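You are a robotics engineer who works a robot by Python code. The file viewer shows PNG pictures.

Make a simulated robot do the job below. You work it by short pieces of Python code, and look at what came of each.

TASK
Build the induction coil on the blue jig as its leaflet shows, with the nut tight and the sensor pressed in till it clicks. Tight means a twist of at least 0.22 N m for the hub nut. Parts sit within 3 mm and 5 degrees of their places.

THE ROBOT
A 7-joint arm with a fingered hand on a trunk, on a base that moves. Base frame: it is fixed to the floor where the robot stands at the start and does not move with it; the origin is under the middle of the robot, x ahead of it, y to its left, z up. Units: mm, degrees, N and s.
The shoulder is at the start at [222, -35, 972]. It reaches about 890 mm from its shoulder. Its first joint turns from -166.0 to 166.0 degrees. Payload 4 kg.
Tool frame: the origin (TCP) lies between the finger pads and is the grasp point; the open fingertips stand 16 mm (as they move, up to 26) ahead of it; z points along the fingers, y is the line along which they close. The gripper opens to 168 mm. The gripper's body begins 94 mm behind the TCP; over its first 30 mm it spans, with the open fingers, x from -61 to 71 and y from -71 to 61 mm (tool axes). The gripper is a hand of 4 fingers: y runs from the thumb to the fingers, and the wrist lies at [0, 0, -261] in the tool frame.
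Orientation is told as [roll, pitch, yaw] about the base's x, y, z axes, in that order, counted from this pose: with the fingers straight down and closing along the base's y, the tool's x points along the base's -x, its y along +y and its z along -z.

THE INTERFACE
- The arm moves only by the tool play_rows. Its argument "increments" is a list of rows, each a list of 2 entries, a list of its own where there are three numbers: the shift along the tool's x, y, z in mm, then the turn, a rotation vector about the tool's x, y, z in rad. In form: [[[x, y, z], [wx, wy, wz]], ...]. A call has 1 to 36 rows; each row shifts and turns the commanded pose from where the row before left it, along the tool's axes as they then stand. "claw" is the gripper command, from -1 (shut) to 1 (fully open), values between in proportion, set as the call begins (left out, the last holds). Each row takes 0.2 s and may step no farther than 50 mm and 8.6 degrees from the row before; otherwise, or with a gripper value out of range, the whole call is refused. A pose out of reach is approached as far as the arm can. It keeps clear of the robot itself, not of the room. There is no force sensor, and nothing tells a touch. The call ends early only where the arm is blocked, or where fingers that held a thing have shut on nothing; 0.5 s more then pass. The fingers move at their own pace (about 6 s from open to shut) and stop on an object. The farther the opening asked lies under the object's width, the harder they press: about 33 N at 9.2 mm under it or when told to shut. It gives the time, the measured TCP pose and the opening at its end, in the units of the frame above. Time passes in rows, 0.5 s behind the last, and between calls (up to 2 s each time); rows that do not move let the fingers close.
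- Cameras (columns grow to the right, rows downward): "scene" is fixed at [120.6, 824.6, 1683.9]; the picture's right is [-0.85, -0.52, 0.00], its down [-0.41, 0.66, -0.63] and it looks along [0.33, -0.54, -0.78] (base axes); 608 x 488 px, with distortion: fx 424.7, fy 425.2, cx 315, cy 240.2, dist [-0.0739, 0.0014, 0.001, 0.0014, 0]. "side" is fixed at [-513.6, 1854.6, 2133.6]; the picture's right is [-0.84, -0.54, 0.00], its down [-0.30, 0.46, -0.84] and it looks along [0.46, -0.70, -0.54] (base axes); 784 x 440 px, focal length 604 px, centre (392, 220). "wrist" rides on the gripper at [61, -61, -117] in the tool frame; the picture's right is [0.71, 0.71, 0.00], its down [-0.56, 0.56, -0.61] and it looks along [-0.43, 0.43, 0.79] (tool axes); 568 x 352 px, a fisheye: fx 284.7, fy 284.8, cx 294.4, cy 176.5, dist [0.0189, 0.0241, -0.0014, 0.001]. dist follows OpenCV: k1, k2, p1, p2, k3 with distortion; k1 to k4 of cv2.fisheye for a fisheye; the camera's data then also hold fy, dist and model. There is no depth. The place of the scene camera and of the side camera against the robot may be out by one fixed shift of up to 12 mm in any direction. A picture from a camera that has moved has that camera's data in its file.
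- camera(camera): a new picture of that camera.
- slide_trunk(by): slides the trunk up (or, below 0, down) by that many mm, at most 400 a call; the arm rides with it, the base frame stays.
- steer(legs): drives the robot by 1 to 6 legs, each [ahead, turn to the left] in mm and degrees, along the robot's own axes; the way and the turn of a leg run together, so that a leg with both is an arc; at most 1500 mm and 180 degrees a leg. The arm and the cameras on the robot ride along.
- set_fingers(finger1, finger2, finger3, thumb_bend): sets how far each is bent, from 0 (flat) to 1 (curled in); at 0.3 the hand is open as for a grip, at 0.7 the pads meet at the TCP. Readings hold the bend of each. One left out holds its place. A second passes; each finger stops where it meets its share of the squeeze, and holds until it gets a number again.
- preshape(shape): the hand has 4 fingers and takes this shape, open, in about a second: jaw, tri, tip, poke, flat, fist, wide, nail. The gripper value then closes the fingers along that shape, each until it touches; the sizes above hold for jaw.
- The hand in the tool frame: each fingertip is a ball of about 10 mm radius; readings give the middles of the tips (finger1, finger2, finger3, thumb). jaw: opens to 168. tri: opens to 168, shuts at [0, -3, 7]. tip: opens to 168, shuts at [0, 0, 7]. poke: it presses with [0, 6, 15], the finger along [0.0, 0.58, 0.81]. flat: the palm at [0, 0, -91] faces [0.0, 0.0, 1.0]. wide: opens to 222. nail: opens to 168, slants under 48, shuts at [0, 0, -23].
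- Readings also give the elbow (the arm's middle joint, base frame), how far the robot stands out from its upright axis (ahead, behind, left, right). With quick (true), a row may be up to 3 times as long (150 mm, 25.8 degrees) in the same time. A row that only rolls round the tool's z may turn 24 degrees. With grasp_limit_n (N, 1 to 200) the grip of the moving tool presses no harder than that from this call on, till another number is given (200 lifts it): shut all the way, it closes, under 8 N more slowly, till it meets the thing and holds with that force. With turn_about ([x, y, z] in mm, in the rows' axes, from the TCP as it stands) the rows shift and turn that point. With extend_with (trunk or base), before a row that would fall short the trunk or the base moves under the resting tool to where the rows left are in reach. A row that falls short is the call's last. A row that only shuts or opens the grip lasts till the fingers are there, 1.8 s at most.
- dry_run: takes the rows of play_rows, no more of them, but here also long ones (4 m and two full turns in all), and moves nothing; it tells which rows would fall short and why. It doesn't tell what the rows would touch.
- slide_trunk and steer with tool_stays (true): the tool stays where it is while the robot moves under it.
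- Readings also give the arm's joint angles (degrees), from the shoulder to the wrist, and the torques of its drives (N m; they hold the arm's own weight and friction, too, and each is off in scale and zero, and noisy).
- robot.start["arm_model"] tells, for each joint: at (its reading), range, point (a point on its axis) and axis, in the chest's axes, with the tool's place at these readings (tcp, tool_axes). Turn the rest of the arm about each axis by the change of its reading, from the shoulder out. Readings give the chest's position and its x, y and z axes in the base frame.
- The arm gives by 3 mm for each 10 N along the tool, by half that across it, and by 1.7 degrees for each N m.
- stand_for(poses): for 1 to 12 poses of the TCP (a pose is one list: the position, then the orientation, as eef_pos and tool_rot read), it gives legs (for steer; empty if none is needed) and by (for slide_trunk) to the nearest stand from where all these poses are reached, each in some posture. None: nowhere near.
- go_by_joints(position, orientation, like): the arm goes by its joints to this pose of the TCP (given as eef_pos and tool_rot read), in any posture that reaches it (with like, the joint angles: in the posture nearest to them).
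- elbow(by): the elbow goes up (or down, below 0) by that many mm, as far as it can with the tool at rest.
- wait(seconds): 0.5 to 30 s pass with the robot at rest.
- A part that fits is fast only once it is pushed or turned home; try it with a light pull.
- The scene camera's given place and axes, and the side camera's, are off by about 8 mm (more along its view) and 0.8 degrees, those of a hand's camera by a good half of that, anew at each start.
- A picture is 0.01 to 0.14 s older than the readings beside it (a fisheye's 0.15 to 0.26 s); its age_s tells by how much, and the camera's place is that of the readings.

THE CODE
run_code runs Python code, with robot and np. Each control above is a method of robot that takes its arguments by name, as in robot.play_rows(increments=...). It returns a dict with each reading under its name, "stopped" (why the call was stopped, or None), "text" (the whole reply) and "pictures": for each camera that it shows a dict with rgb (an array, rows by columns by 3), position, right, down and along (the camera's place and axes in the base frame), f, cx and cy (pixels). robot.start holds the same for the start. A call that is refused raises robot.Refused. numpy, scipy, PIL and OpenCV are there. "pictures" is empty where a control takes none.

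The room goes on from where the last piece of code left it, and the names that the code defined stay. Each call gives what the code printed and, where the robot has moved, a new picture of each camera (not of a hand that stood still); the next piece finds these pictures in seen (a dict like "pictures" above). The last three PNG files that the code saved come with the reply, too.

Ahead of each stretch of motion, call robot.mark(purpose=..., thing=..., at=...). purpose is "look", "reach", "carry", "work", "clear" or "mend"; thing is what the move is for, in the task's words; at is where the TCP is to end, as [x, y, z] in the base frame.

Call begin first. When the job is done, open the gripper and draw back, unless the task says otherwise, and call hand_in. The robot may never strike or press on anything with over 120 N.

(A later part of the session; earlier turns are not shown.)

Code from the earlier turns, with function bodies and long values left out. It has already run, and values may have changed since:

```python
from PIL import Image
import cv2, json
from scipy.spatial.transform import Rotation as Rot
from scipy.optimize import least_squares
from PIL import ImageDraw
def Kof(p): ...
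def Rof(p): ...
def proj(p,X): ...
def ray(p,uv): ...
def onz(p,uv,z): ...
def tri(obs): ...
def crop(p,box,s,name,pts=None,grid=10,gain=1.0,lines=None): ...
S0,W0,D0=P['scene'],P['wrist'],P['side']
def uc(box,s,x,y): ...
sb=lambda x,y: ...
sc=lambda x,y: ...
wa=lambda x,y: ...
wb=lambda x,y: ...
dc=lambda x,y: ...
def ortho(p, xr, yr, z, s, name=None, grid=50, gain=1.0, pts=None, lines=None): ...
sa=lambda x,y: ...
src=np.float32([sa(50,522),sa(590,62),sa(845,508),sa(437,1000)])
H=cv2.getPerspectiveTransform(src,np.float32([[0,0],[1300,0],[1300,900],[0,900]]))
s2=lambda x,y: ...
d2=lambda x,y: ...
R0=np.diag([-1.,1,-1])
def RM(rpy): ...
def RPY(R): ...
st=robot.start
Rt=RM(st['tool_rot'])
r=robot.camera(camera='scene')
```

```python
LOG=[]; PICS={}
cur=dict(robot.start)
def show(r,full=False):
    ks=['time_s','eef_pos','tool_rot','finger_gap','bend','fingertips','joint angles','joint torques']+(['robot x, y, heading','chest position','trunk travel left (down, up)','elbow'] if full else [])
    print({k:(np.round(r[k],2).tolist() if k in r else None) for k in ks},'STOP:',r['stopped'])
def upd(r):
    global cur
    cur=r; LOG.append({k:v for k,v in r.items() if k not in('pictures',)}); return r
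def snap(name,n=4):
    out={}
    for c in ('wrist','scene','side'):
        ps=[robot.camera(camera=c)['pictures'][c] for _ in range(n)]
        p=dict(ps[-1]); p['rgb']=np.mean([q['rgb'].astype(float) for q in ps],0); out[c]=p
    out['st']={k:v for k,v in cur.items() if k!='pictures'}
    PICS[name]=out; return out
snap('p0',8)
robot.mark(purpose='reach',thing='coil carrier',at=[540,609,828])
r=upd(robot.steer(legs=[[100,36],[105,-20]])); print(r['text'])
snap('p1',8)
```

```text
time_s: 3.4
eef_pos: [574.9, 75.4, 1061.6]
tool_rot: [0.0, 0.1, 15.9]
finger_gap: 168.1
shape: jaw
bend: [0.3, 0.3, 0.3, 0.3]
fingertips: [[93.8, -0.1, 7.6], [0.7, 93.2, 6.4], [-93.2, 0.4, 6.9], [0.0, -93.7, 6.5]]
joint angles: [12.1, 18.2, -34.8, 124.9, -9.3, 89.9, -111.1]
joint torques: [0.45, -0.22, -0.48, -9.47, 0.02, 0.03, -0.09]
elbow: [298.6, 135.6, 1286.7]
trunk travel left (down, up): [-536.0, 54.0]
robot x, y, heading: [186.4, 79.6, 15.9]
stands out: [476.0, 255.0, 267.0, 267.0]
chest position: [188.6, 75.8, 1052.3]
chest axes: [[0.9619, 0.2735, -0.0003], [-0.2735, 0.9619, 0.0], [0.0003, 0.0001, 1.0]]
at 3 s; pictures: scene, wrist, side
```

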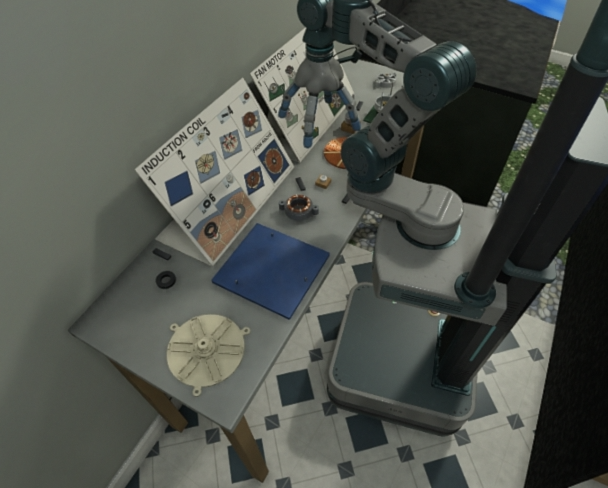

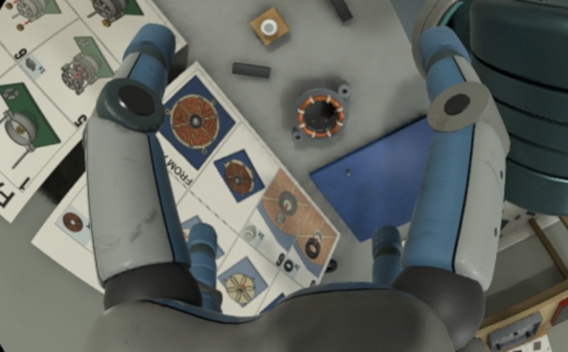

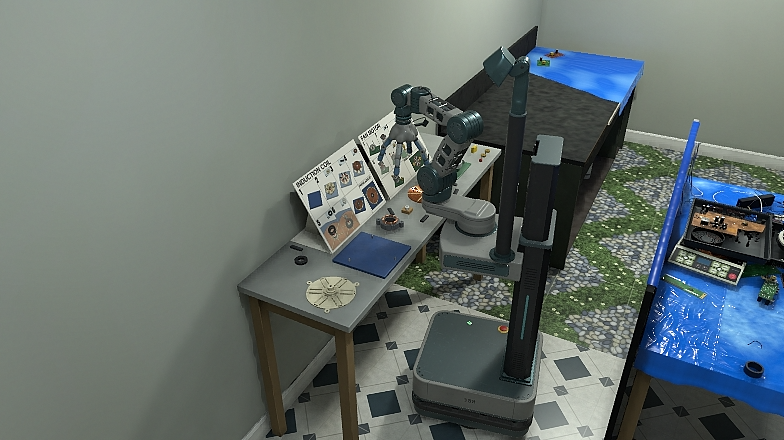

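```python
W1=PICS['p1']['wrist']
im=crop(W1,(140,50,350,320),4,None,grid=0).rotate(130,expand=True,resample=Image.BICUBIC); im.save('a.png')
crop(W1,(220,0,450,260),4,'b.png',grid=20)
Rt=RM(cur['tool_rot']); print(Rt.T@(W1['position']-cur['eef_pos']), (Rof(W1)@Rt).round(4))
crop(PICS['p0']['scene'],(160,305,255,400),11,'c.png',grid=10)
```

```text
[  61.47160942  -63.23442212 -116.79288974] [[ 0.7067  0.7075  0.0026]
 [-0.5567  0.5583 -0.6151]
 [-0.4367  0.4332  0.7884]]
at 3 s; pictures: a.png, b.png, c.png
```

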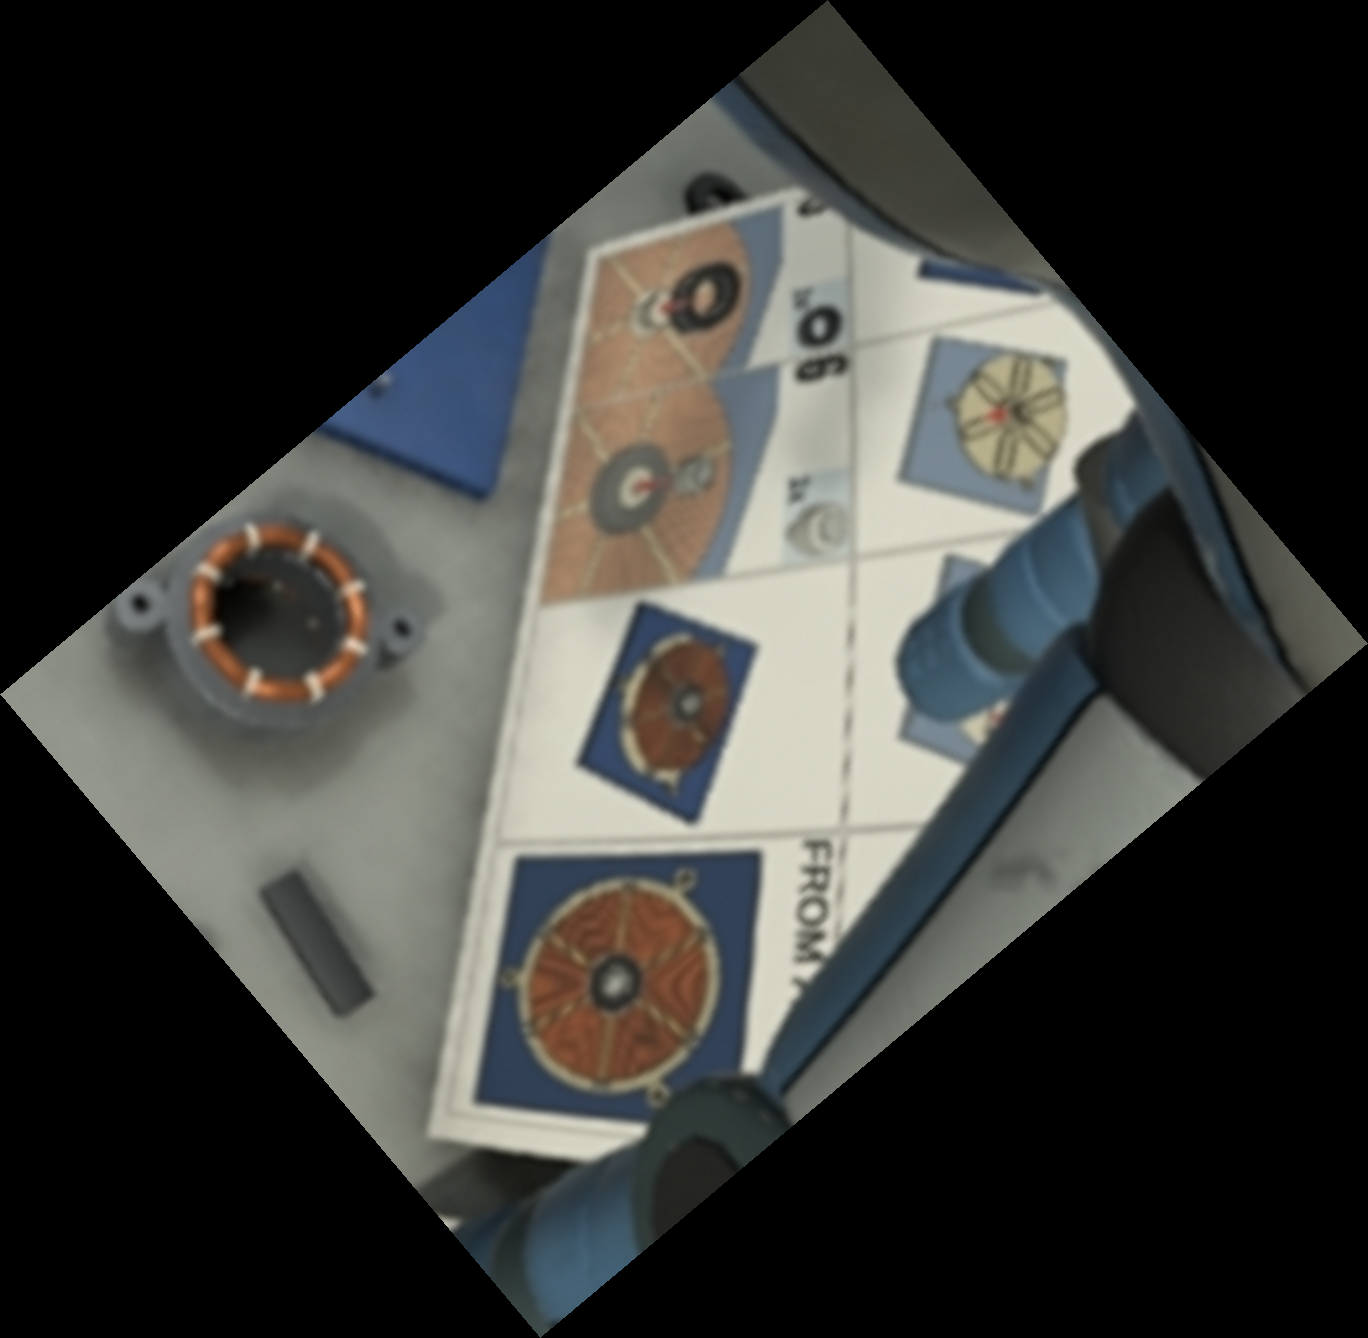

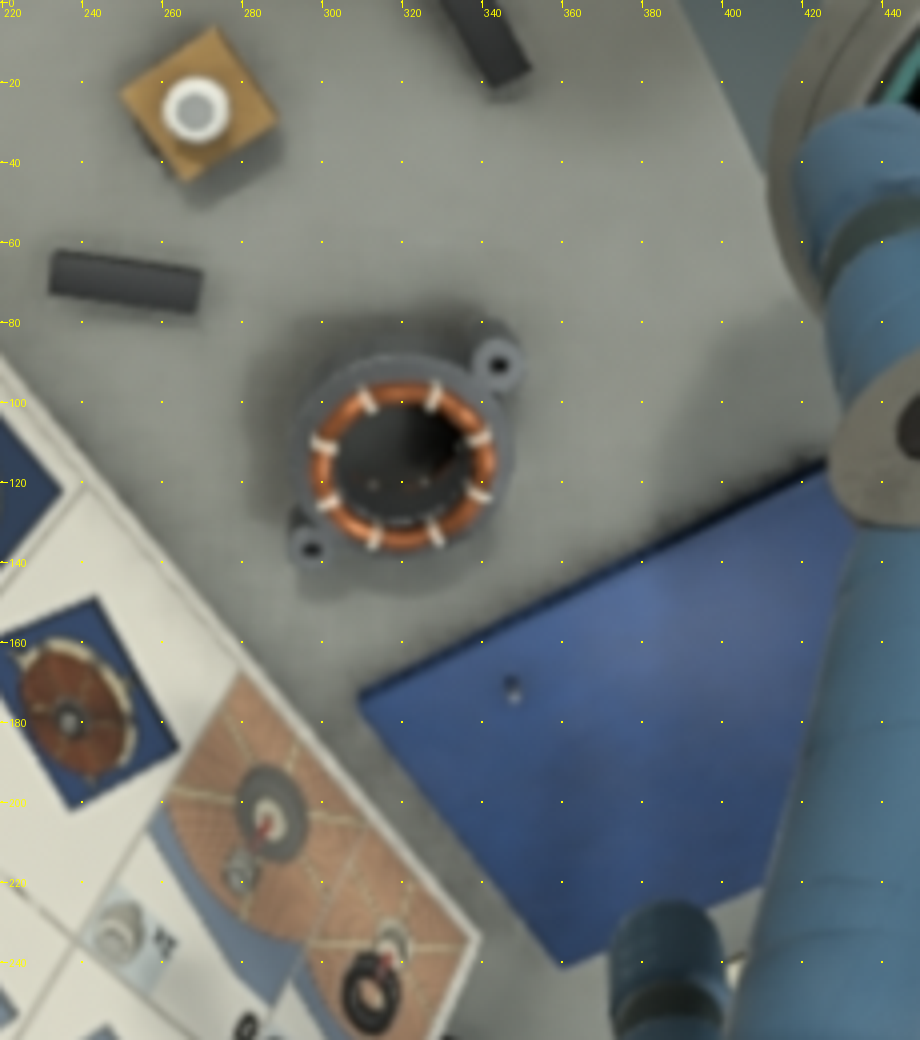

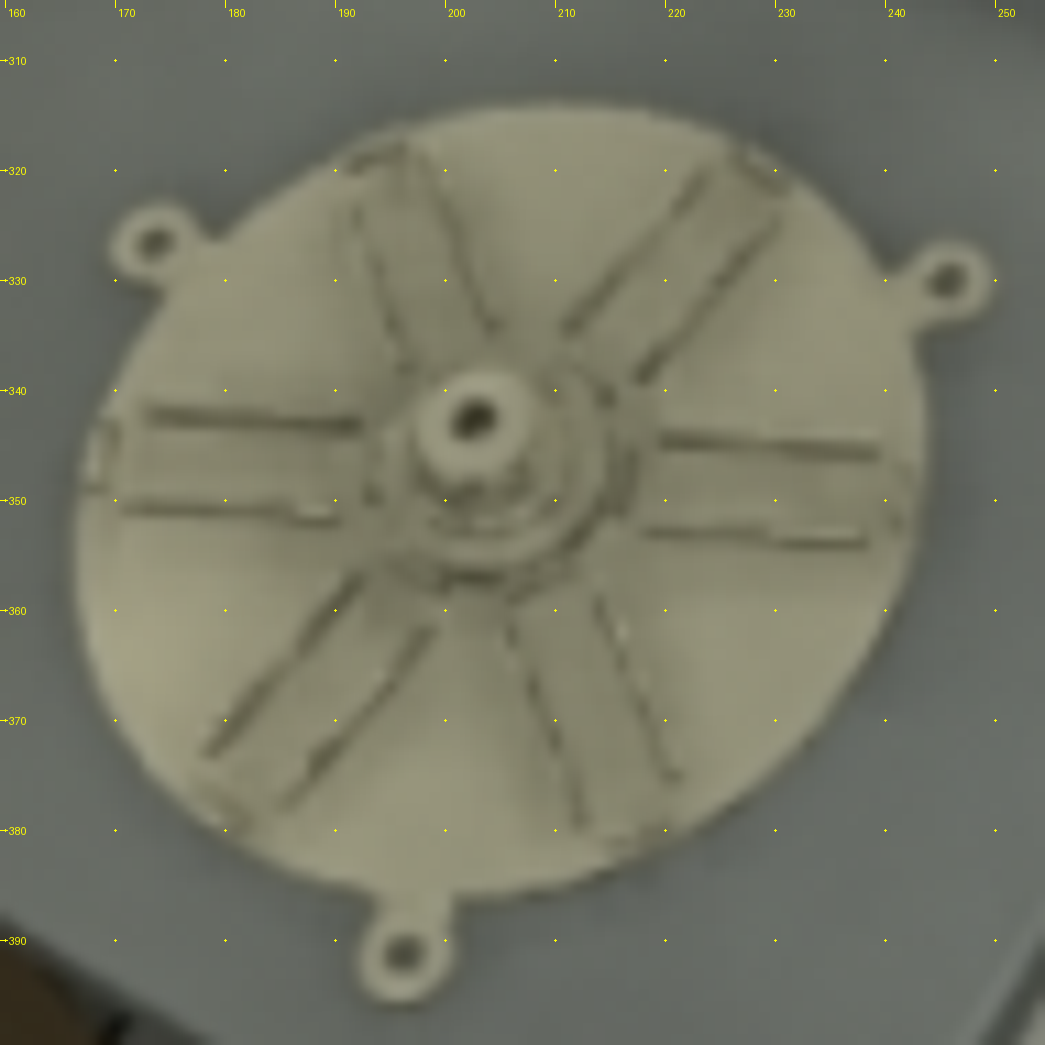

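```python
from scipy.spatial.transform import Slerp
CAM_T=np.array([61.,-61,-116.5]); 
_c=np.array([[0.7071,0.7071,0],[-0.5575,0.5575,-0.615],[-0.435,0.435,0.7885]]); u,s_,vt=np.linalg.svd(_c); CAM_R=u@vt
def tcp_from_cam(p):
    Rt=Rof(p).T@CAM_R; return p['position']-Rt@CAM_T,Rt
for k in ('p0','p1'):
    a,b=tcp_from_cam(PICS[k]['wrist']); print(a.round(1),RPY(b).round(2),PICS[k]['st']['eef_pos'])
a,b=tcp_from_cam(W1)
cmd=[(a+np.array(cur['eef_pos']))/2, RM([0,0,15.9])]
def plan(wps,v=38,w=8,start=None,ease=True,blend=25,roll=20):
    p0,Ra=start if start is not None else cmd
    ps=[np.array(p0,float)]; Rs=[Ra]
    for p,o in wps:
        ps.append(np.array(p,float)); Rs.append(Rs[-1] if o is None else (RM(o) if np.ndim(o)==1 else o))
    cost=[]
    for i in range(len(wps)):
        rv=np.degrees(Rot.from_matrix(Rs[i].T@Rs[i+1]).as_rotvec())
        cost.append(max(np.linalg.norm(ps[i+1]-ps[i])/v,np.linalg.norm(rv)/w,1e-3))
    T=np.r_[0,np.cumsum(cost)]
    ps=np.array(ps); sl=Slerp(T,Rot.from_matrix(Rs))
    def pos(t):
        for i in range(1,len(T)-1):
            la=np.linalg.norm(ps[i]-ps[i-1]); lb=np.linalg.norm(ps[i+1]-ps[i])
            if la<1e-6 or lb<1e-6 or not blend: continue
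            fa=min(.45,blend/la); fb=min(.45,blend/lb)
            ta=T[i]-fa*cost[i-1]; tb=T[i]+fb*cost[i]
            if ta<t<tb:
                u=.5*(t-ta)/(T[i]-ta) if t<T[i] else .5+.5*(t-T[i])/(tb-T[i])
                A=ps[i]+fa*(ps[i-1]-ps[i]); B=ps[i]+fb*(ps[i+1]-ps[i])
                return (1-u)**2*A+2*u*(1-u)*ps[i]+u*u*B
        return np.array([np.interp(t,T,ps[:,j]) for j in range(3)])
    if ease and T[-1]>1:
        n=int(np.ceil(T[-1]+1)); ww=np.ones(n); ww[0]=.55; ww[-1]=.45
    else:
        n=max(1,int(np.ceil(T[-1]-1e-6))); ww=np.ones(n)
    ts=np.minimum(np.cumsum(ww)/ww.sum()*T[-1],T[-1])
    rows=[]; poses=[]; pp,RR=ps[0],Rs[0]
    for t in ts:
        p=pos(t); R=sl(t).as_matrix()
        rows.append([(RR.T@(p-pp)).tolist(),Rot.from_matrix(RR.T@R).as_rotvec().tolist()]); pp,RR=p,R; poses.append((p,R))
    return rows,poses
def claw_of(g): return float(np.clip(2*g/168-1,-1,1))
def go(wps,gap=None,v=38,w=8,blend=25,ease=True,pad=0,**kw):
    global cmd
    rows,poses=plan(wps,v,w,blend=blend,ease=ease)
    rows+= [[[0,0,0],[0,0,0]]]*pad
    if gap is not None: kw['claw']=claw_of(gap)
    for i in range(0,len(rows),36):
        r=upd(robot.play_rows(increments=rows[i:i+36],**kw))
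        if r['stopped']: print(r['text']); break
    cmd=list(poses[-1]); cur['cmd']=(cmd[0].copy(),cmd[1].copy())
    rep(r); return r
def rep(r):
    s=''
    if r['pictures'].get('wrist') is not None:
        a,b=tcp_from_cam(r['pictures']['wrist']); s=f"cam {a.round(1)} {RPY(b).round(2)}"
    print('t',r['time_s'],'cmd',cmd[0].round(1),RPY(cmd[1]).round(2),'| eef',np.round(r['eef_pos'],1),np.round(r['tool_rot'],1),'|',s)
    print('   gap',r['finger_gap'],'bend',np.round(r['bend'],2),'tips',np.round(r['fingertips'],1).tolist(),'\n   q',np.round(r['joint angles'],1).tolist(),'tau',np.round(r['joint torques'],2).tolist(),'chest z',r['chest position'][2],'STOP',r['stopped'])
def dry(wps,start=None,**k):
    rows,_=plan(wps,**k); print(len(rows),robot.dry_run(increments=rows[:36])['text'])
dry([([515,300,975],[0,0,-15]),([535,605,910],[0,0,-46]),([540,609,828],None)])
```

```text
[ 371.8 -107.3 1062.5] [-0.03  0.03  0.04] [371.4, -107.8, 1063.3]
[ 575.4   73.  1061.9] [-1.000e-01 -1.000e-02  1.587e+01] [574.9, 75.4, 1061.6]
18 every row is in reach
fingertips at the last pose, as now bent (base frame): [[475.0, 676.0, 822.0], [606.0, 674.0, 822.0], [604.0, 542.0, 822.0], [472.0, 545.0, 821.0]]
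at 3 s; pictures: scene, wrist, side
```

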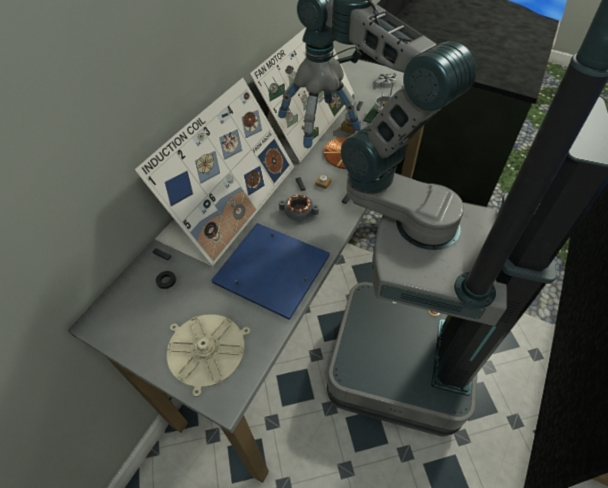

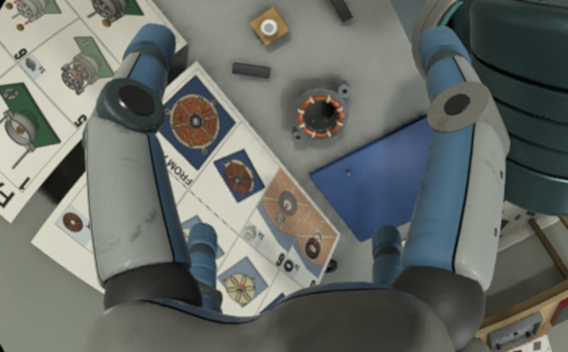

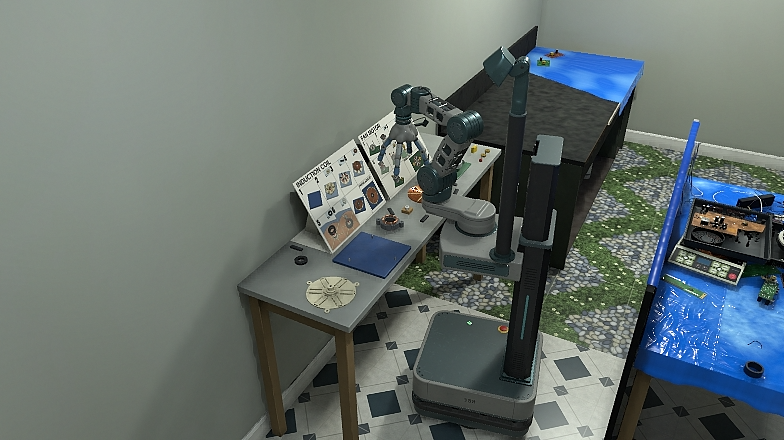

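```python
go([([535,330,975],[0,0,-22])],gap=110)
snap('p2',6)
crop(PICS['p2']['wrist'],(0,0,568,352),2.4,'a.png',grid=20)
```

```text
t 5.8 cmd [535. 330. 975.] [  0.   0. -22.] | eef [532.6 330.  976. ] [ -0.3   0.  -22. ] | 
   gap 109.1 bend [0.44 0.44 0.44 0.44] tips [[63.3, 0.4, 7.7], [-0.7, 64.0, 7.1], [-63.3, -0.8, 7.2], [0.2, -64.3, 6.8]] 
   q [-39.7, 27.8, -20.8, 132.7, 0.6, 68.4, -40.7] tau [0.81, 0.75, -4.13, -8.59, -0.13, -0.13, -0.16] chest z 1052.3 STOP None
at 6 s; pictures: scene, wrist, side, a.png
```

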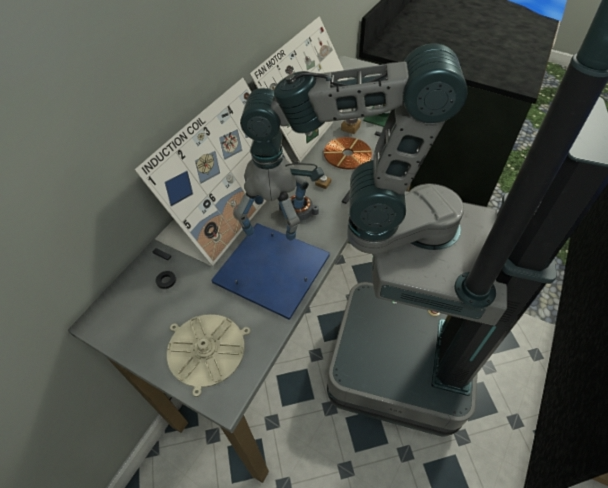

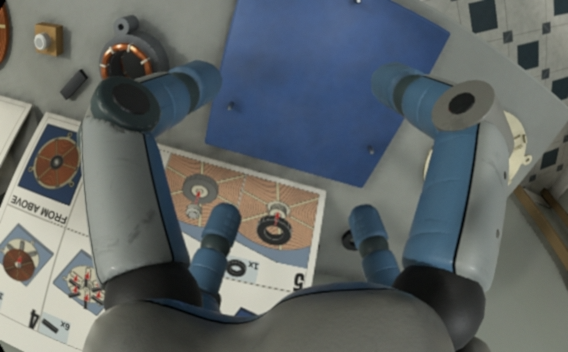

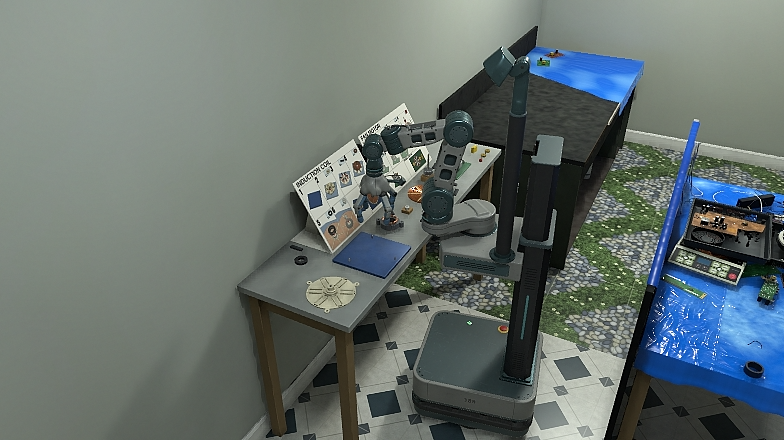

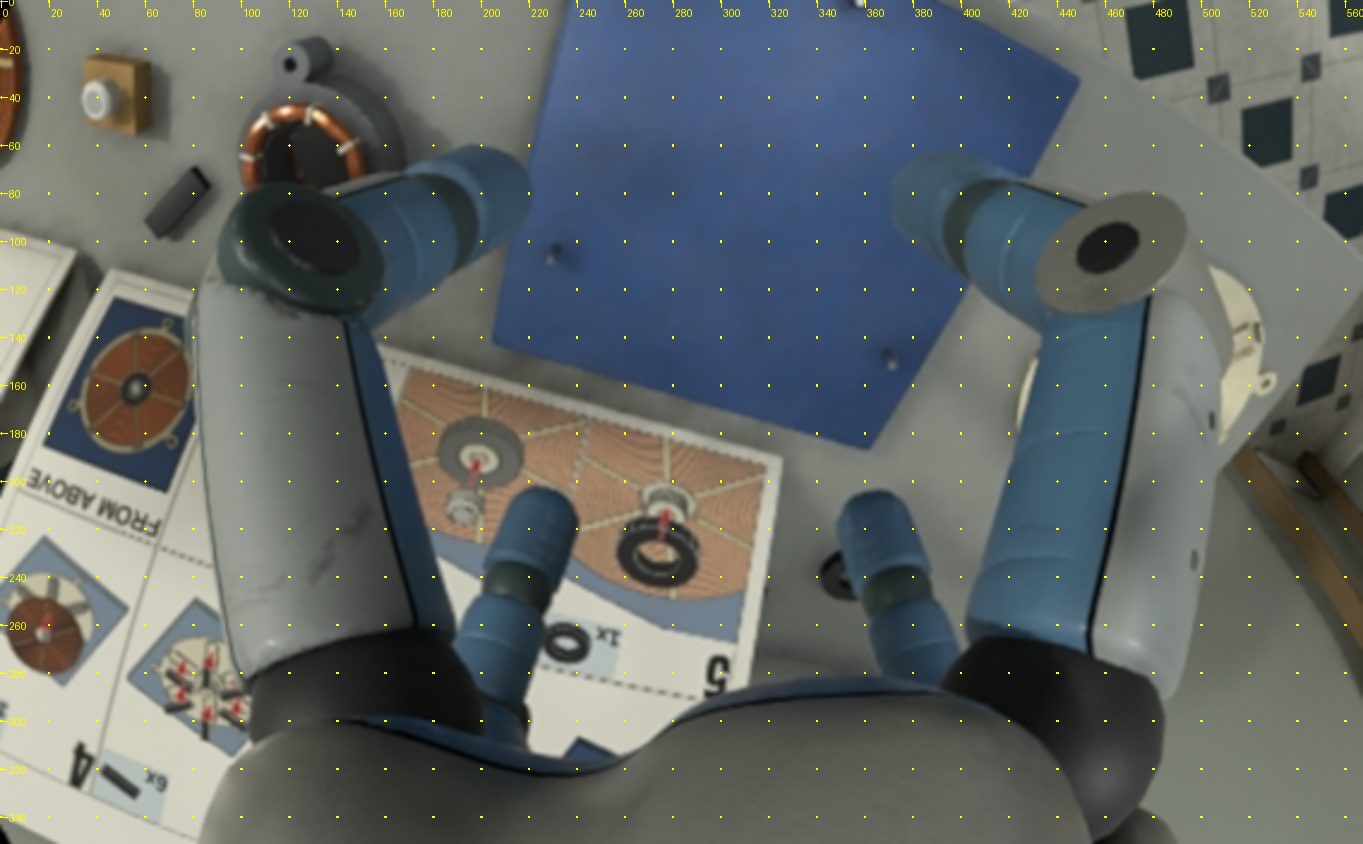

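```python
AM=robot.start['arm_model']
def fk(st):
    q=np.array(st['joint angles'])-np.array(AM['at']); Rm=np.eye(3); t=np.zeros(3)
    for i in range(7):
        a=np.array(AM['axis'][i]); a=a/np.linalg.norm(a); p=np.array(AM['point'][i]); Ri=Rot.from_rotvec(a*np.radians(q[i])).as_matrix()
        t=t+Rm@(p-Ri@p); Rm=Rm@Ri
    p=Rm@np.array(AM['tcp'])+t; R=Rm@np.array(AM['tool_axes']).T
    C=np.array(st['chest axes']).T
    return C@p+np.array(st['chest position']),C@R
def look(name,n=4):
    o=snap(name,n); o['cmd']=(cmd[0].copy(),cmd[1].copy())
    a,b=tcp_from_cam(o['wrist']); f,g=fk(cur)
    print('  ',name,'cam',a.round(1),RPY(b).round(2),'fk',f.round(1),RPY(g).round(2))
    return o
for k in ('p0','p1','p2'):
    a,b=tcp_from_cam(PICS[k]['wrist']); f,g=fk(PICS[k]['st']); print(a.round(1),RPY(b).round(2),PICS[k]['st']['eef_pos'],f.round(1),RPY(g).round(2))
go([([542,608,925],[0,0,-46])],gap=60)
o=look('p3',6)
crop(o['wrist'],(0,0,568,352),2.4,'a.png',grid=20)
```

```text
[ 371.8 -107.3 1062.5] [-0.03  0.03  0.04] [371.4, -107.8, 1063.3] [ 371.  -108.9 1062.8] [ 0.03 -0.02 -0.  ]
[ 575.4   73.  1061.9] [-1.000e-01 -1.000e-02  1.587e+01] [574.9, 75.4, 1061.6] [ 575.1   73.7 1062.9] [2.000e-02 1.000e-02 1.597e+01]
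[532.1 328.9 976.8] [ -0.4    0.   -22.04] [532.6, 330.0, 976.0] [533.  329.5 976.2] [-3.600e-01  2.000e-02 -2.207e+01]
t 8.1 cmd [542. 608. 925.] [  0.   0. -46.] | eef [539.8 605.6 924.2] [ -0.1  -0.2 -46. ] | 
   gap 60.2 bend [0.56 0.56 0.56 0.56] tips [[38.6, 0.0, 6.5], [-0.2, 39.4, 5.3], [-39.2, -0.4, 5.5], [0.0, -39.3, 6.7]] 
   q [-55.2, 14.9, 28.0, 85.5, 0.6, 66.7, 11.7] tau [-0.43, 0.72, -17.95, -8.68, -0.17, -0.11, -0.13] chest z 1052.3 STOP None
   p3 cam [542.  608.3 925.9] [ 4.000e-02 -2.100e-01 -4.594e+01] fk [540.5 606.6 925.1] [ -0.14  -0.27 -46.06]
at 8 s; pictures: scene, wrist, side, a.png
```

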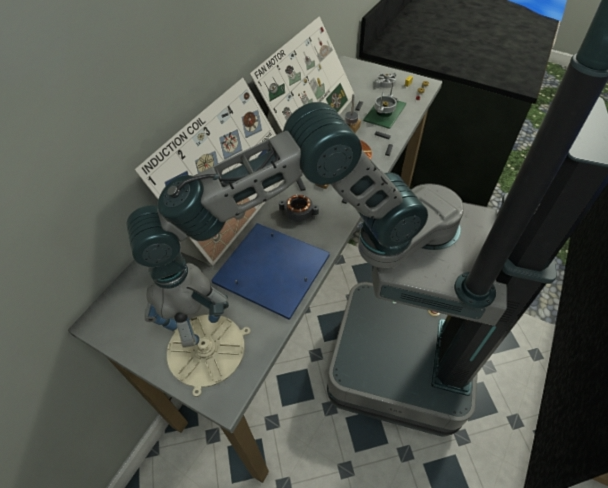

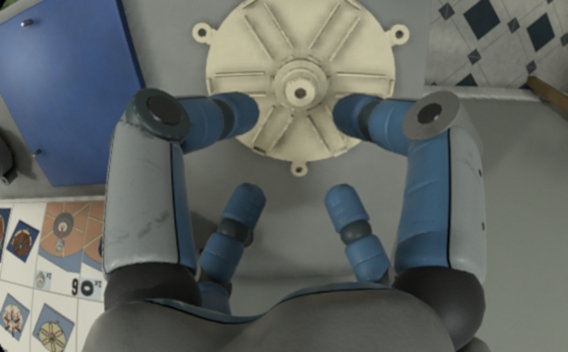

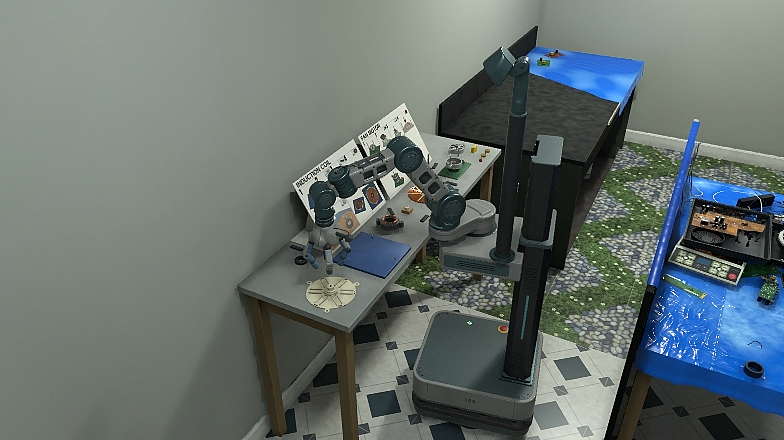

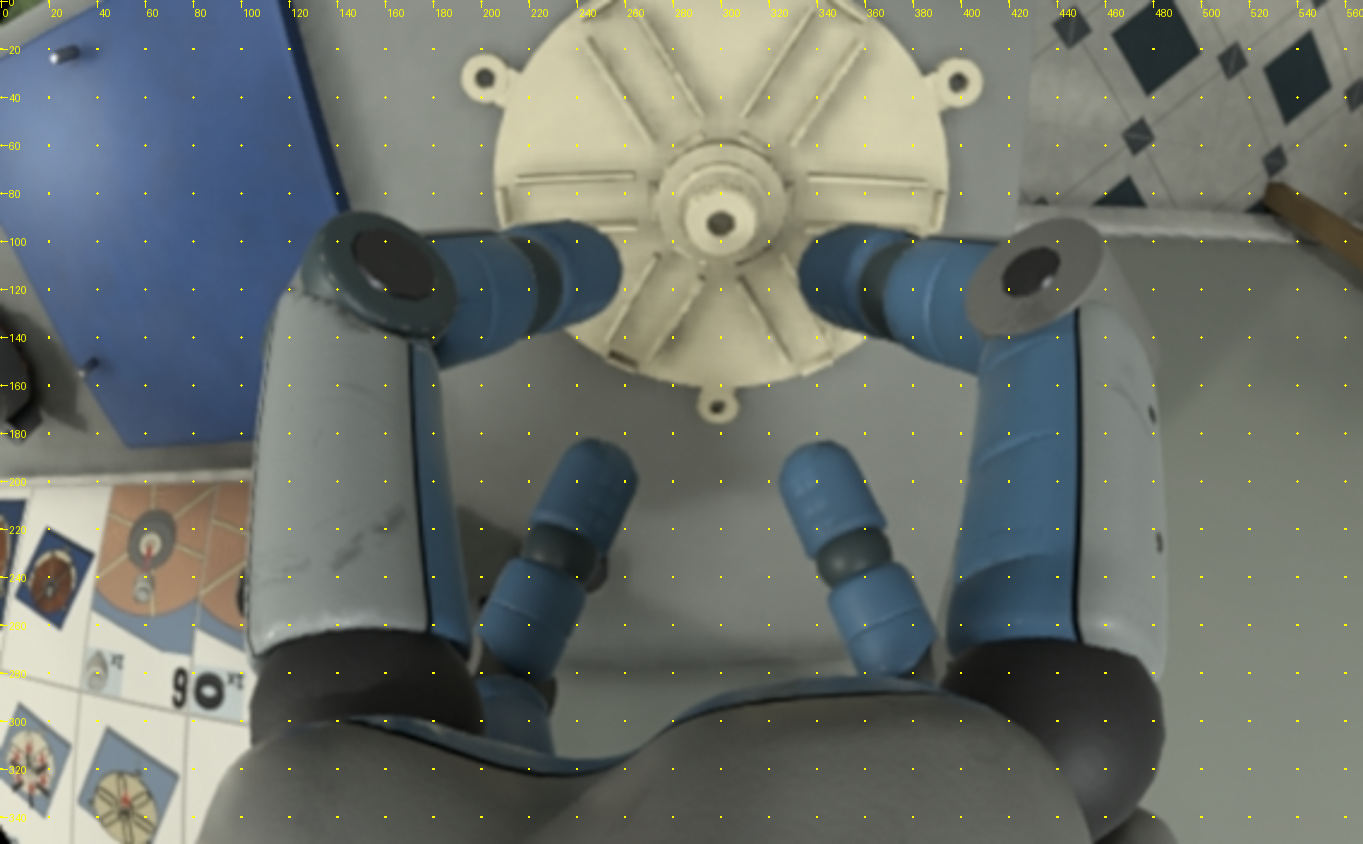

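```python
from scipy.ndimage import gaussian_filter, map_coordinates
def gray(p): return np.asarray(p['rgb'],float).mean(2)
def blob(p,uv,sig,sign,rad=3):
    g=gray(p); L=sign*(gaussian_filter(g,sig)-gaussian_filter(g,sig*1.6))
    us=np.arange(-rad,rad+.01,.1); U,V=np.meshgrid(uv[0]+us,uv[1]+us)
    val=map_coordinates(L,[V,U],order=3,mode='nearest'); i=np.argmax(val)
    return np.array([U.flat[i],V.flat[i]])
def mosaic(items,name,half=10,s=9,cols=7,gain=1.2):
    n=len(items); w=(2*half+1)*s; M=Image.new('RGB',(cols*w,-(-n//cols)*w))
    for i,(lab,p,uv) in enumerate(items):
        uv=np.array(uv,float).reshape(-1,2); u,v=int(round(uv[0,0])),int(round(uv[0,1]))
        im=crop(p,(u-half,v-half,u+half+1,v+half+1),s,None,pts=uv,grid=0,gain=gain)
        ImageDraw.Draw(im).text((2,2),f'{lab} {uv[0,0]:.1f},{uv[0,1]:.1f}',fill=(255,255,0)); M.paste(im,((i%cols)*w,(i//cols)*w))
    M.save(name)
def V(k): return PICS['p0']['scene'] if k=='S' else PICS['p0']['side'] if k=='D' else PICS[k]['wrist']
w24=lambda x,y:uc((0,0),2.4,x,y); w1=lambda x,y:uc((220,0),4,x,y); s11=lambda x,y:uc((160,305),11,x,y)
raw=[ # name, view, uv, sigma, sign
('lug0','S',s11(155,242),1.2,-1),('lug0','D',dc(146,764),1,-1),('lug0','p3',w24(717,407),2,-1),('lug0','p2',w24(1267,383),1.2,-1),
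('lug1','S',s11(404,955),1.2,-1),('lug1','D',dc(235,903),1,-1),('lug1','p3',w24(958,82),2.5,-1),
('lug2','S',s11(947,281),1.2,-1),('lug2','D',dc(384,770),1,-1),('lug2','p3',w24(485,78),2.5,-1),
('hub','S',s11(474,419),1.3,-1),('hub','D',dc(253,780),1,-1),('hub','p3',w24(720,223),3,-1),
('sens','S',sc(317,637),2.2,1),('sens','p0',wb(409,352),1.5,-1),('sens','p1',w1(196,111),2.5,-1),('sens','p2',w24(96,101),2,-1),
('earN','S',sc(278,787),.8,-1),('earN','p0',wb(731,469),1.1,-1),('earN','p1',w1(499,365),1.5,-1),('earN','p2',w24(290,64),1.5,-1),
('earF','S',sc(112,765),.8,-1),('earF','p1',w1(311,549),1.5,-1),
('fa','S',sa(745,480),1,1),('fa','D',dc(463,326),.8,1),('fa','p0',wb(266,654),1.5,1),('fa','p1',(195.5,119.5),2,1),('fa','p2',w24(134,389),1.8,1),
('coil','S',sc(438,511),0,0),('coil','p0',wa(753,563),0,0),('coil','D',dc(726,319),0,0),
('jFR','S',sb(586,66),0,0),('jFR','D',dc(408,508),0,0),('jFR','p0',wb(706,672),0,0),('jFR','p1',w1(357,703),0,0),('jFR','p2',w24(491,343),0,0),('jFR','p3',w24(128,448),0,0),
('jFL','S',sb(358,352),0,0),('jFL','D',dc(262,651),0,0),('jFL','p1',w1(563,970),0,0),('jFL','p2',w24(868,451),0,0),
('jNL','S',sb(748,538),0,0),('jNL','D',dc(522,736),0,0),('jNL','p2',w24(1081,78),0,0),
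('jNR','S',sb(948,214),0,0),('jNR','D',dc(656,581),0,0),('jNR','p0',wb(1096,417),0,0),
('t1','p3',w24(1138,135),3.5,-1),('t2','p3',w24(1231,61),3.5,-1),('t3','p3',w24(1273,160),3,-1),
('t4','p0',wa(855,120),4,-1),('t5','p0',wa(1074,108),4,-1),('t6','p0',wa(1080,314),4,-1),
('t7','p2',w24(1218,88),3,-1),('t8','p2',w24(1310,68),3,-1),('t9','p2',w24(1282,177),3,-1),
]
OBS={}
for n,k,uv,sg,si in raw: OBS[(n,k)]=blob(V(k),uv,sg,si,1.5) if sg else np.array(uv)
mosaic([(n+' '+k,V(k),uv) for (n,k),uv in OBS.items()],'a.png',cols=8,s=8)
it=[]
for (n,k),uv in list(OBS.items()):
    if n[0]=='t':
        X=onz(V(k),uv,0); print(n,X.round(0))
        for c in ('S','D','p0','p2'):
            q=proj(V(c),X)
            if c!=k and 0<q[0]<V(c)['rgb'].shape[1] and 0<q[1]<V(c)['rgb'].shape[0]: it.append((n+' '+c,V(c),q))
mosaic(it,'b.png',half=14,s=6,cols=7)
```

```text
t1 [ 669. 1328.    0.]
t2 [ 508. 1491.    0.]
t3 [ 667. 1654.    0.]
t4 [ 657. -285.    0.]
t5 [ 501. -127.    0.]
t6 [660.  31.   0.]
t7 [ 181. 1161.    0.]
t8 [  18. 1325.    0.]
t9 [ 232. 1416.    0.]
at 8 s; pictures: a.png, b.png
```

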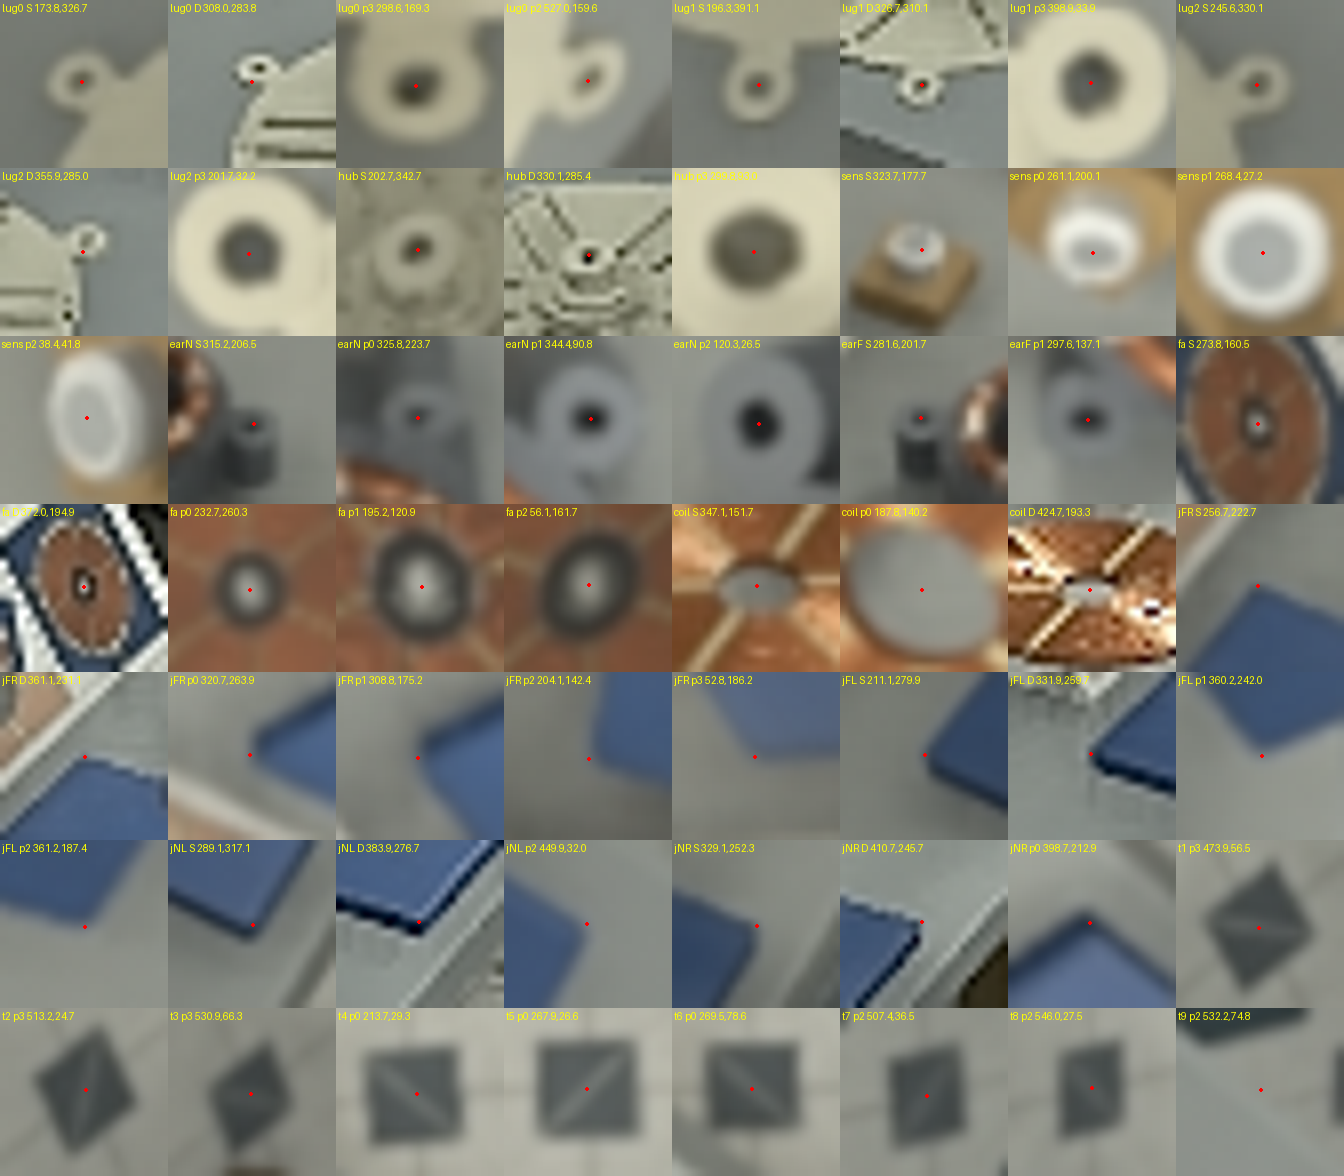

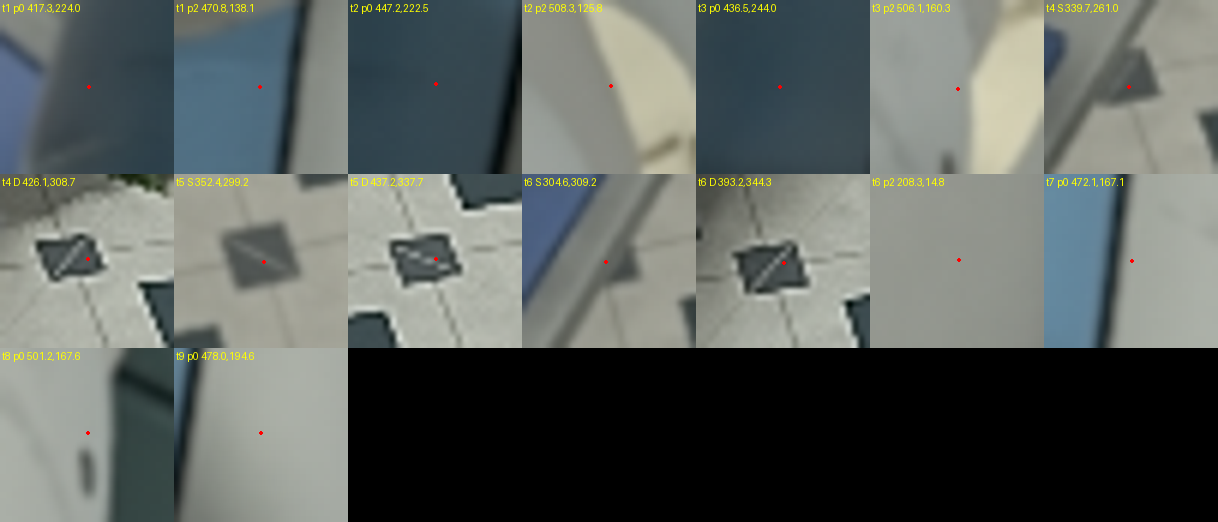

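```python
OBS[('lug0','D')]=blob(V('D'),(308.8,282.2),.7,-1,.6); OBS[('lug2','D')]=blob(V('D'),(356.4,283.5),.7,-1,.6)
OBS[('sens','S')]=np.array([323.0,176.8]); OBS[('jNL','p2')]=np.array([450.0,33.0])
for k in list(OBS):
    if k[0][0]=='t': del OBS[k]
# floor lattice
TIL={}
it=[]
for c in ('S','D','p0','p2','p3'):
    p=V(c); g=gray(p); h,w=g.shape
    for i in range(-8,3):
        for j in range(-3,12):
            if (i+j)%2: continue
            X=np.array([661+161.5*i,34+161.5*j,0.]); q=proj(p,X)
            if (X-p['position'])@p['along']<0 or not(9<q[0]<w-9 and 9<q[1]<h-9): continue
            d=np.linalg.norm(X-p['position']); sg=22*p['f']/d*.8
            b=blob(p,q,sg,-1,5)
            if np.abs(b-q).max()>4.8: continue
            Xb=onz(p,b,0); ring=proj(p,Xb+np.array([[55*np.cos(a),55*np.sin(a),0] for a in np.arange(0,6.28,.39)])); inn=proj(p,Xb+np.array([[15*np.cos(a),15*np.sin(a),0] for a in np.arange(0,6.28,.39)]))
            ro=map_coordinates(g,ring.T[::-1],order=1,mode='nearest'); ii=map_coordinates(g,inn.T[::-1],order=1)
            if ro.min()>1.25*ii.mean() and ro.min()>.75*ro.max(): TIL[(i,j,c)]=b; it.append((f'{i},{j} {c}',p,b))
mosaic(it,'b.png',half=14,s=5,cols=9)
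def tool_meas(k):
    o=PICS[k]; a,b=tcp_from_cam(o['wrist']); f,g=fk(o['st'])
    p=(a+np.array(o['st']['eef_pos'])+2*f)/4
    R=Rot.from_matrix([b,RM(o['st']['tool_rot']),g]).mean().as_matrix(); return p,R
def with_pose(p,pos,Rc):
    q=dict(p); q['position']=pos; q['right'],q['down'],q['along']=Rc; return q
CAL={'S':np.zeros(6),'D':np.zeros(6),'W':np.zeros(6)}; DP={}
def rv(x): return Rot.from_rotvec(np.radians(x)).as_matrix()
TM={}
def toolpose(k,dp=None):
    if k not in TM: TM[k]=tool_meas(k)
    p,R=TM[k]; d=DP.get(k,np.zeros(6)) if dp is None else dp
    return p+d[:3],rv(d[3:])@R
def wcam_tool(p,cal=None):
    c=(cal or CAL)['W']; return with_pose(p,CAM_T+c[:3],CAM_R@rv(c[3:]).T)
def C(k,cal=None,dp=None,pic=None):
    cal=cal or CAL
    if k in('S','D'):
        p=V(k) if pic is None else PICS[pic]['scene' if k=='S' else 'side']; c=cal[k]; return with_pose(p,V(k)['position']+c[:3],Rof(V(k))@rv(c[3:]).T)
    p,R=toolpose(k,dp); c=cal['W']
    return with_pose(V(k),p+R@(CAM_T+c[:3]),CAM_R@rv(c[3:]).T@R.T)
TIPOBS=[]
def bundle(verbose=True):
    global CAL,DP,PT,G
    ws=sorted({k for _,k in OBS if k not in 'SD'})
    free=sorted({n for n,_ in OBS if not(n.startswith('lug') or n=='hub' or n[0]=='j' or n.startswith('pin'))})
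    x0=list(np.zeros(18+6*len(ws)))+[661,34,161.5,0]+[540,609,803,98,-1,28]+[545,346,808,108,112,3.3]+[545,346,820,3.3]
    for n in free: x0+=list(tri([(C(k),uv) for (m,k),uv in OBS.items() if m==n])[0])
    def un(x):
        cal={'S':x[:6],'D':x[6:12],'W':x[12:18]}; dp={k:x[18+6*i:24+6*i] for i,k in enumerate(ws)}; o=18+6*len(ws)
        lat,car,jig,pin=x[o:o+4],x[o+4:o+10],x[o+10:o+16],x[o+16:o+20]; pt={n:x[o+20+3*i:o+23+3*i] for i,n in enumerate(free)}
        for i in range(3):
            a=np.radians(car[4]+120*i); pt[f'lug{i}']=car[:3]+car[3]*np.array([np.cos(a),np.sin(a),0])
            a=np.radians(pin[3]+60+120*i); pt[f'pin{i}']=pin[:3]+car[3]*np.array([np.cos(a),np.sin(a),0])
        pt['hub']=car[:3]+[0,0,car[5]]
        for n,sx,sy in(('jFR',1,-1),('jFL',1,1),('jNL',-1,1),('jNR',-1,-1)): pt[n]=jig[:3]+rv([0,0,jig[5]])@[sx*jig[4],sy*jig[3],0]
        return cal,dp,lat,car,jig,pin,pt
    def res(x):
        cal,dp,lat,car,jig,pin,pt=un(x); cs={k:C(k,cal,dp.get(k)) for k in ws+['S','D']}; r=[]
        for k in cs:
            X=[pt[n] for (n,kk) in OBS if kk==k]; U=[uv for (n,kk),uv in OBS.items() if kk==k]; sg=[.7 if n[0]=='j' or n=='coil' or n[:3]=='pin' else .35 for (n,kk) in OBS if kk==k]
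            for (i,j,kk),uv in TIL.items():
                if kk==k: X.append(np.r_[lat[:2],0]+rv([0,0,lat[3]])@[lat[2]*i,lat[2]*j,0]); U.append(uv); sg.append(.4)
            r.append(((proj(cs[k],np.array(X))-np.array(U))/np.array(sg)[:,None]).ravel())
        if TIPOBS:
            r.append(((proj(wcam_tool(W0,cal),np.array([t[0] for t in TIPOBS]))-np.array([t[1] for t in TIPOBS]))/np.array([t[2] for t in TIPOBS])[:,None]).ravel())
        r+=[cal['S']/[12,12,12,.8,.8,.8],cal['D']/[12,12,12,.8,.8,.8],cal['W']/[3,3,3,.4,.4,.4]]+[d/[.7,.7,.7,.07,.07,.07] for d in dp.values()]
        r.append((pin-[545,346,820,3.3])/50)
        return np.concatenate(r)
    s=least_squares(res,x0,loss='soft_l1',f_scale=2,x_scale='jac')
    CAL,dp,lat,car,jig,pin,PT=un(s.x); DP.update(dp); G=dict(lat=lat,car=car,jig=jig,pin=pin)
    sd=np.sqrt(np.diag(np.linalg.inv(s.jac.T@s.jac))); sdc=un(sd)
    if verbose:
        print('rms',np.sqrt(np.mean(s.fun**2)))
        for k in CAL: print(k,CAL[k].round(2),sdc[0][k].round(2))
        for k in dp: print(k,dp[k].round(2))
        for i,k in enumerate(G): print(k,G[k].round(2),sdc[2+i].round(2))
        for n in free: print(n,PT[n].round(1))
        print('big',[(n,k,(proj(C(k),PT[n])-uv).round(1).tolist()) for (n,k),uv in OBS.items() if np.abs(proj(C(k),PT[n])-uv).max()>.9])
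np.set_printoptions(suppress=True,linewidth=200)
bundle()
ims=[]
for k in ('p1','p2','p3'):
    wc=wcam_tool(V(k)); L=[]
    for t in PICS[k]['st']['fingertips']:
        t=np.array(t); d=t-wc['position']; d/=np.linalg.norm(d); e1=np.cross(d,[0,0,1]); e1/=np.linalg.norm(e1); e2=np.cross(d,e1)
        L.append(proj(wc,np.array([t+9.5*(np.cos(a)*e1+np.sin(a)*e2) for a in np.linspace(0,6.283,30)])))
    ims.append(L)
crop(V('p3'),(190,70,400,240),6,'a.png',lines=ims[2],gain=1.4)
crop(V('p2'),(150,45,440,255),4.5,'c.png',lines=ims[1],gain=1.4)
```

```text
rms 20.78394838441128
S [  0.81  -1.85 -18.12  -0.26  -0.16   0.19] [3.47 3.52 4.32 0.13 0.13 0.15]
D [  4.   -17.12  -9.08   0.29  -0.58  -0.57] [7.03 7.53 7.19 0.14 0.16 0.18]
W [ 3.69 -2.02 -2.83  0.19 -0.62 -0.16] [2.02 1.89 2.65 0.11 0.12 0.15]
p0 [-0.16  0.62  0.24  0.07  0.    0.04]
p1 [-0.3  -0.43 -0.13 -0.02  0.01 -0.03]
p2 [ 2.37 -0.97 -0.09 -0.01  0.04  0.01]
p3 [-0.92  0.8   0.12 -0.08 -0.02 -0.01]
lat [670.99  29.09 160.08   0.21] [2.89 2.46 0.4  0.15]
car [531.94 610.8  809.33  93.6   -0.9   26.58] [2.1  1.78 2.86 0.66 0.19 0.78]
jig [536.67 354.96 810.64 104.66 109.05   4.03] [1.71 1.72 2.47 0.55 0.51 0.22]
pin [545.  346.  820.    3.3] [50. 50. 50. 50.]
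coil [ 590.5 -135.   804.2]
earF [628.1 175.  830.5]
earN [540.5 142.  830.6]
fa [724.   72.  860.8]
sens [585.5  23.8 824.7]
big [('lug0', 'p2', [-85.7, 48.8]), ('jFR', 'p2', [0.2, -0.9]), ('jFR', 'p3', [-0.1, 1.0])]
at 8 s; pictures: b.png, a.png, c.png
```

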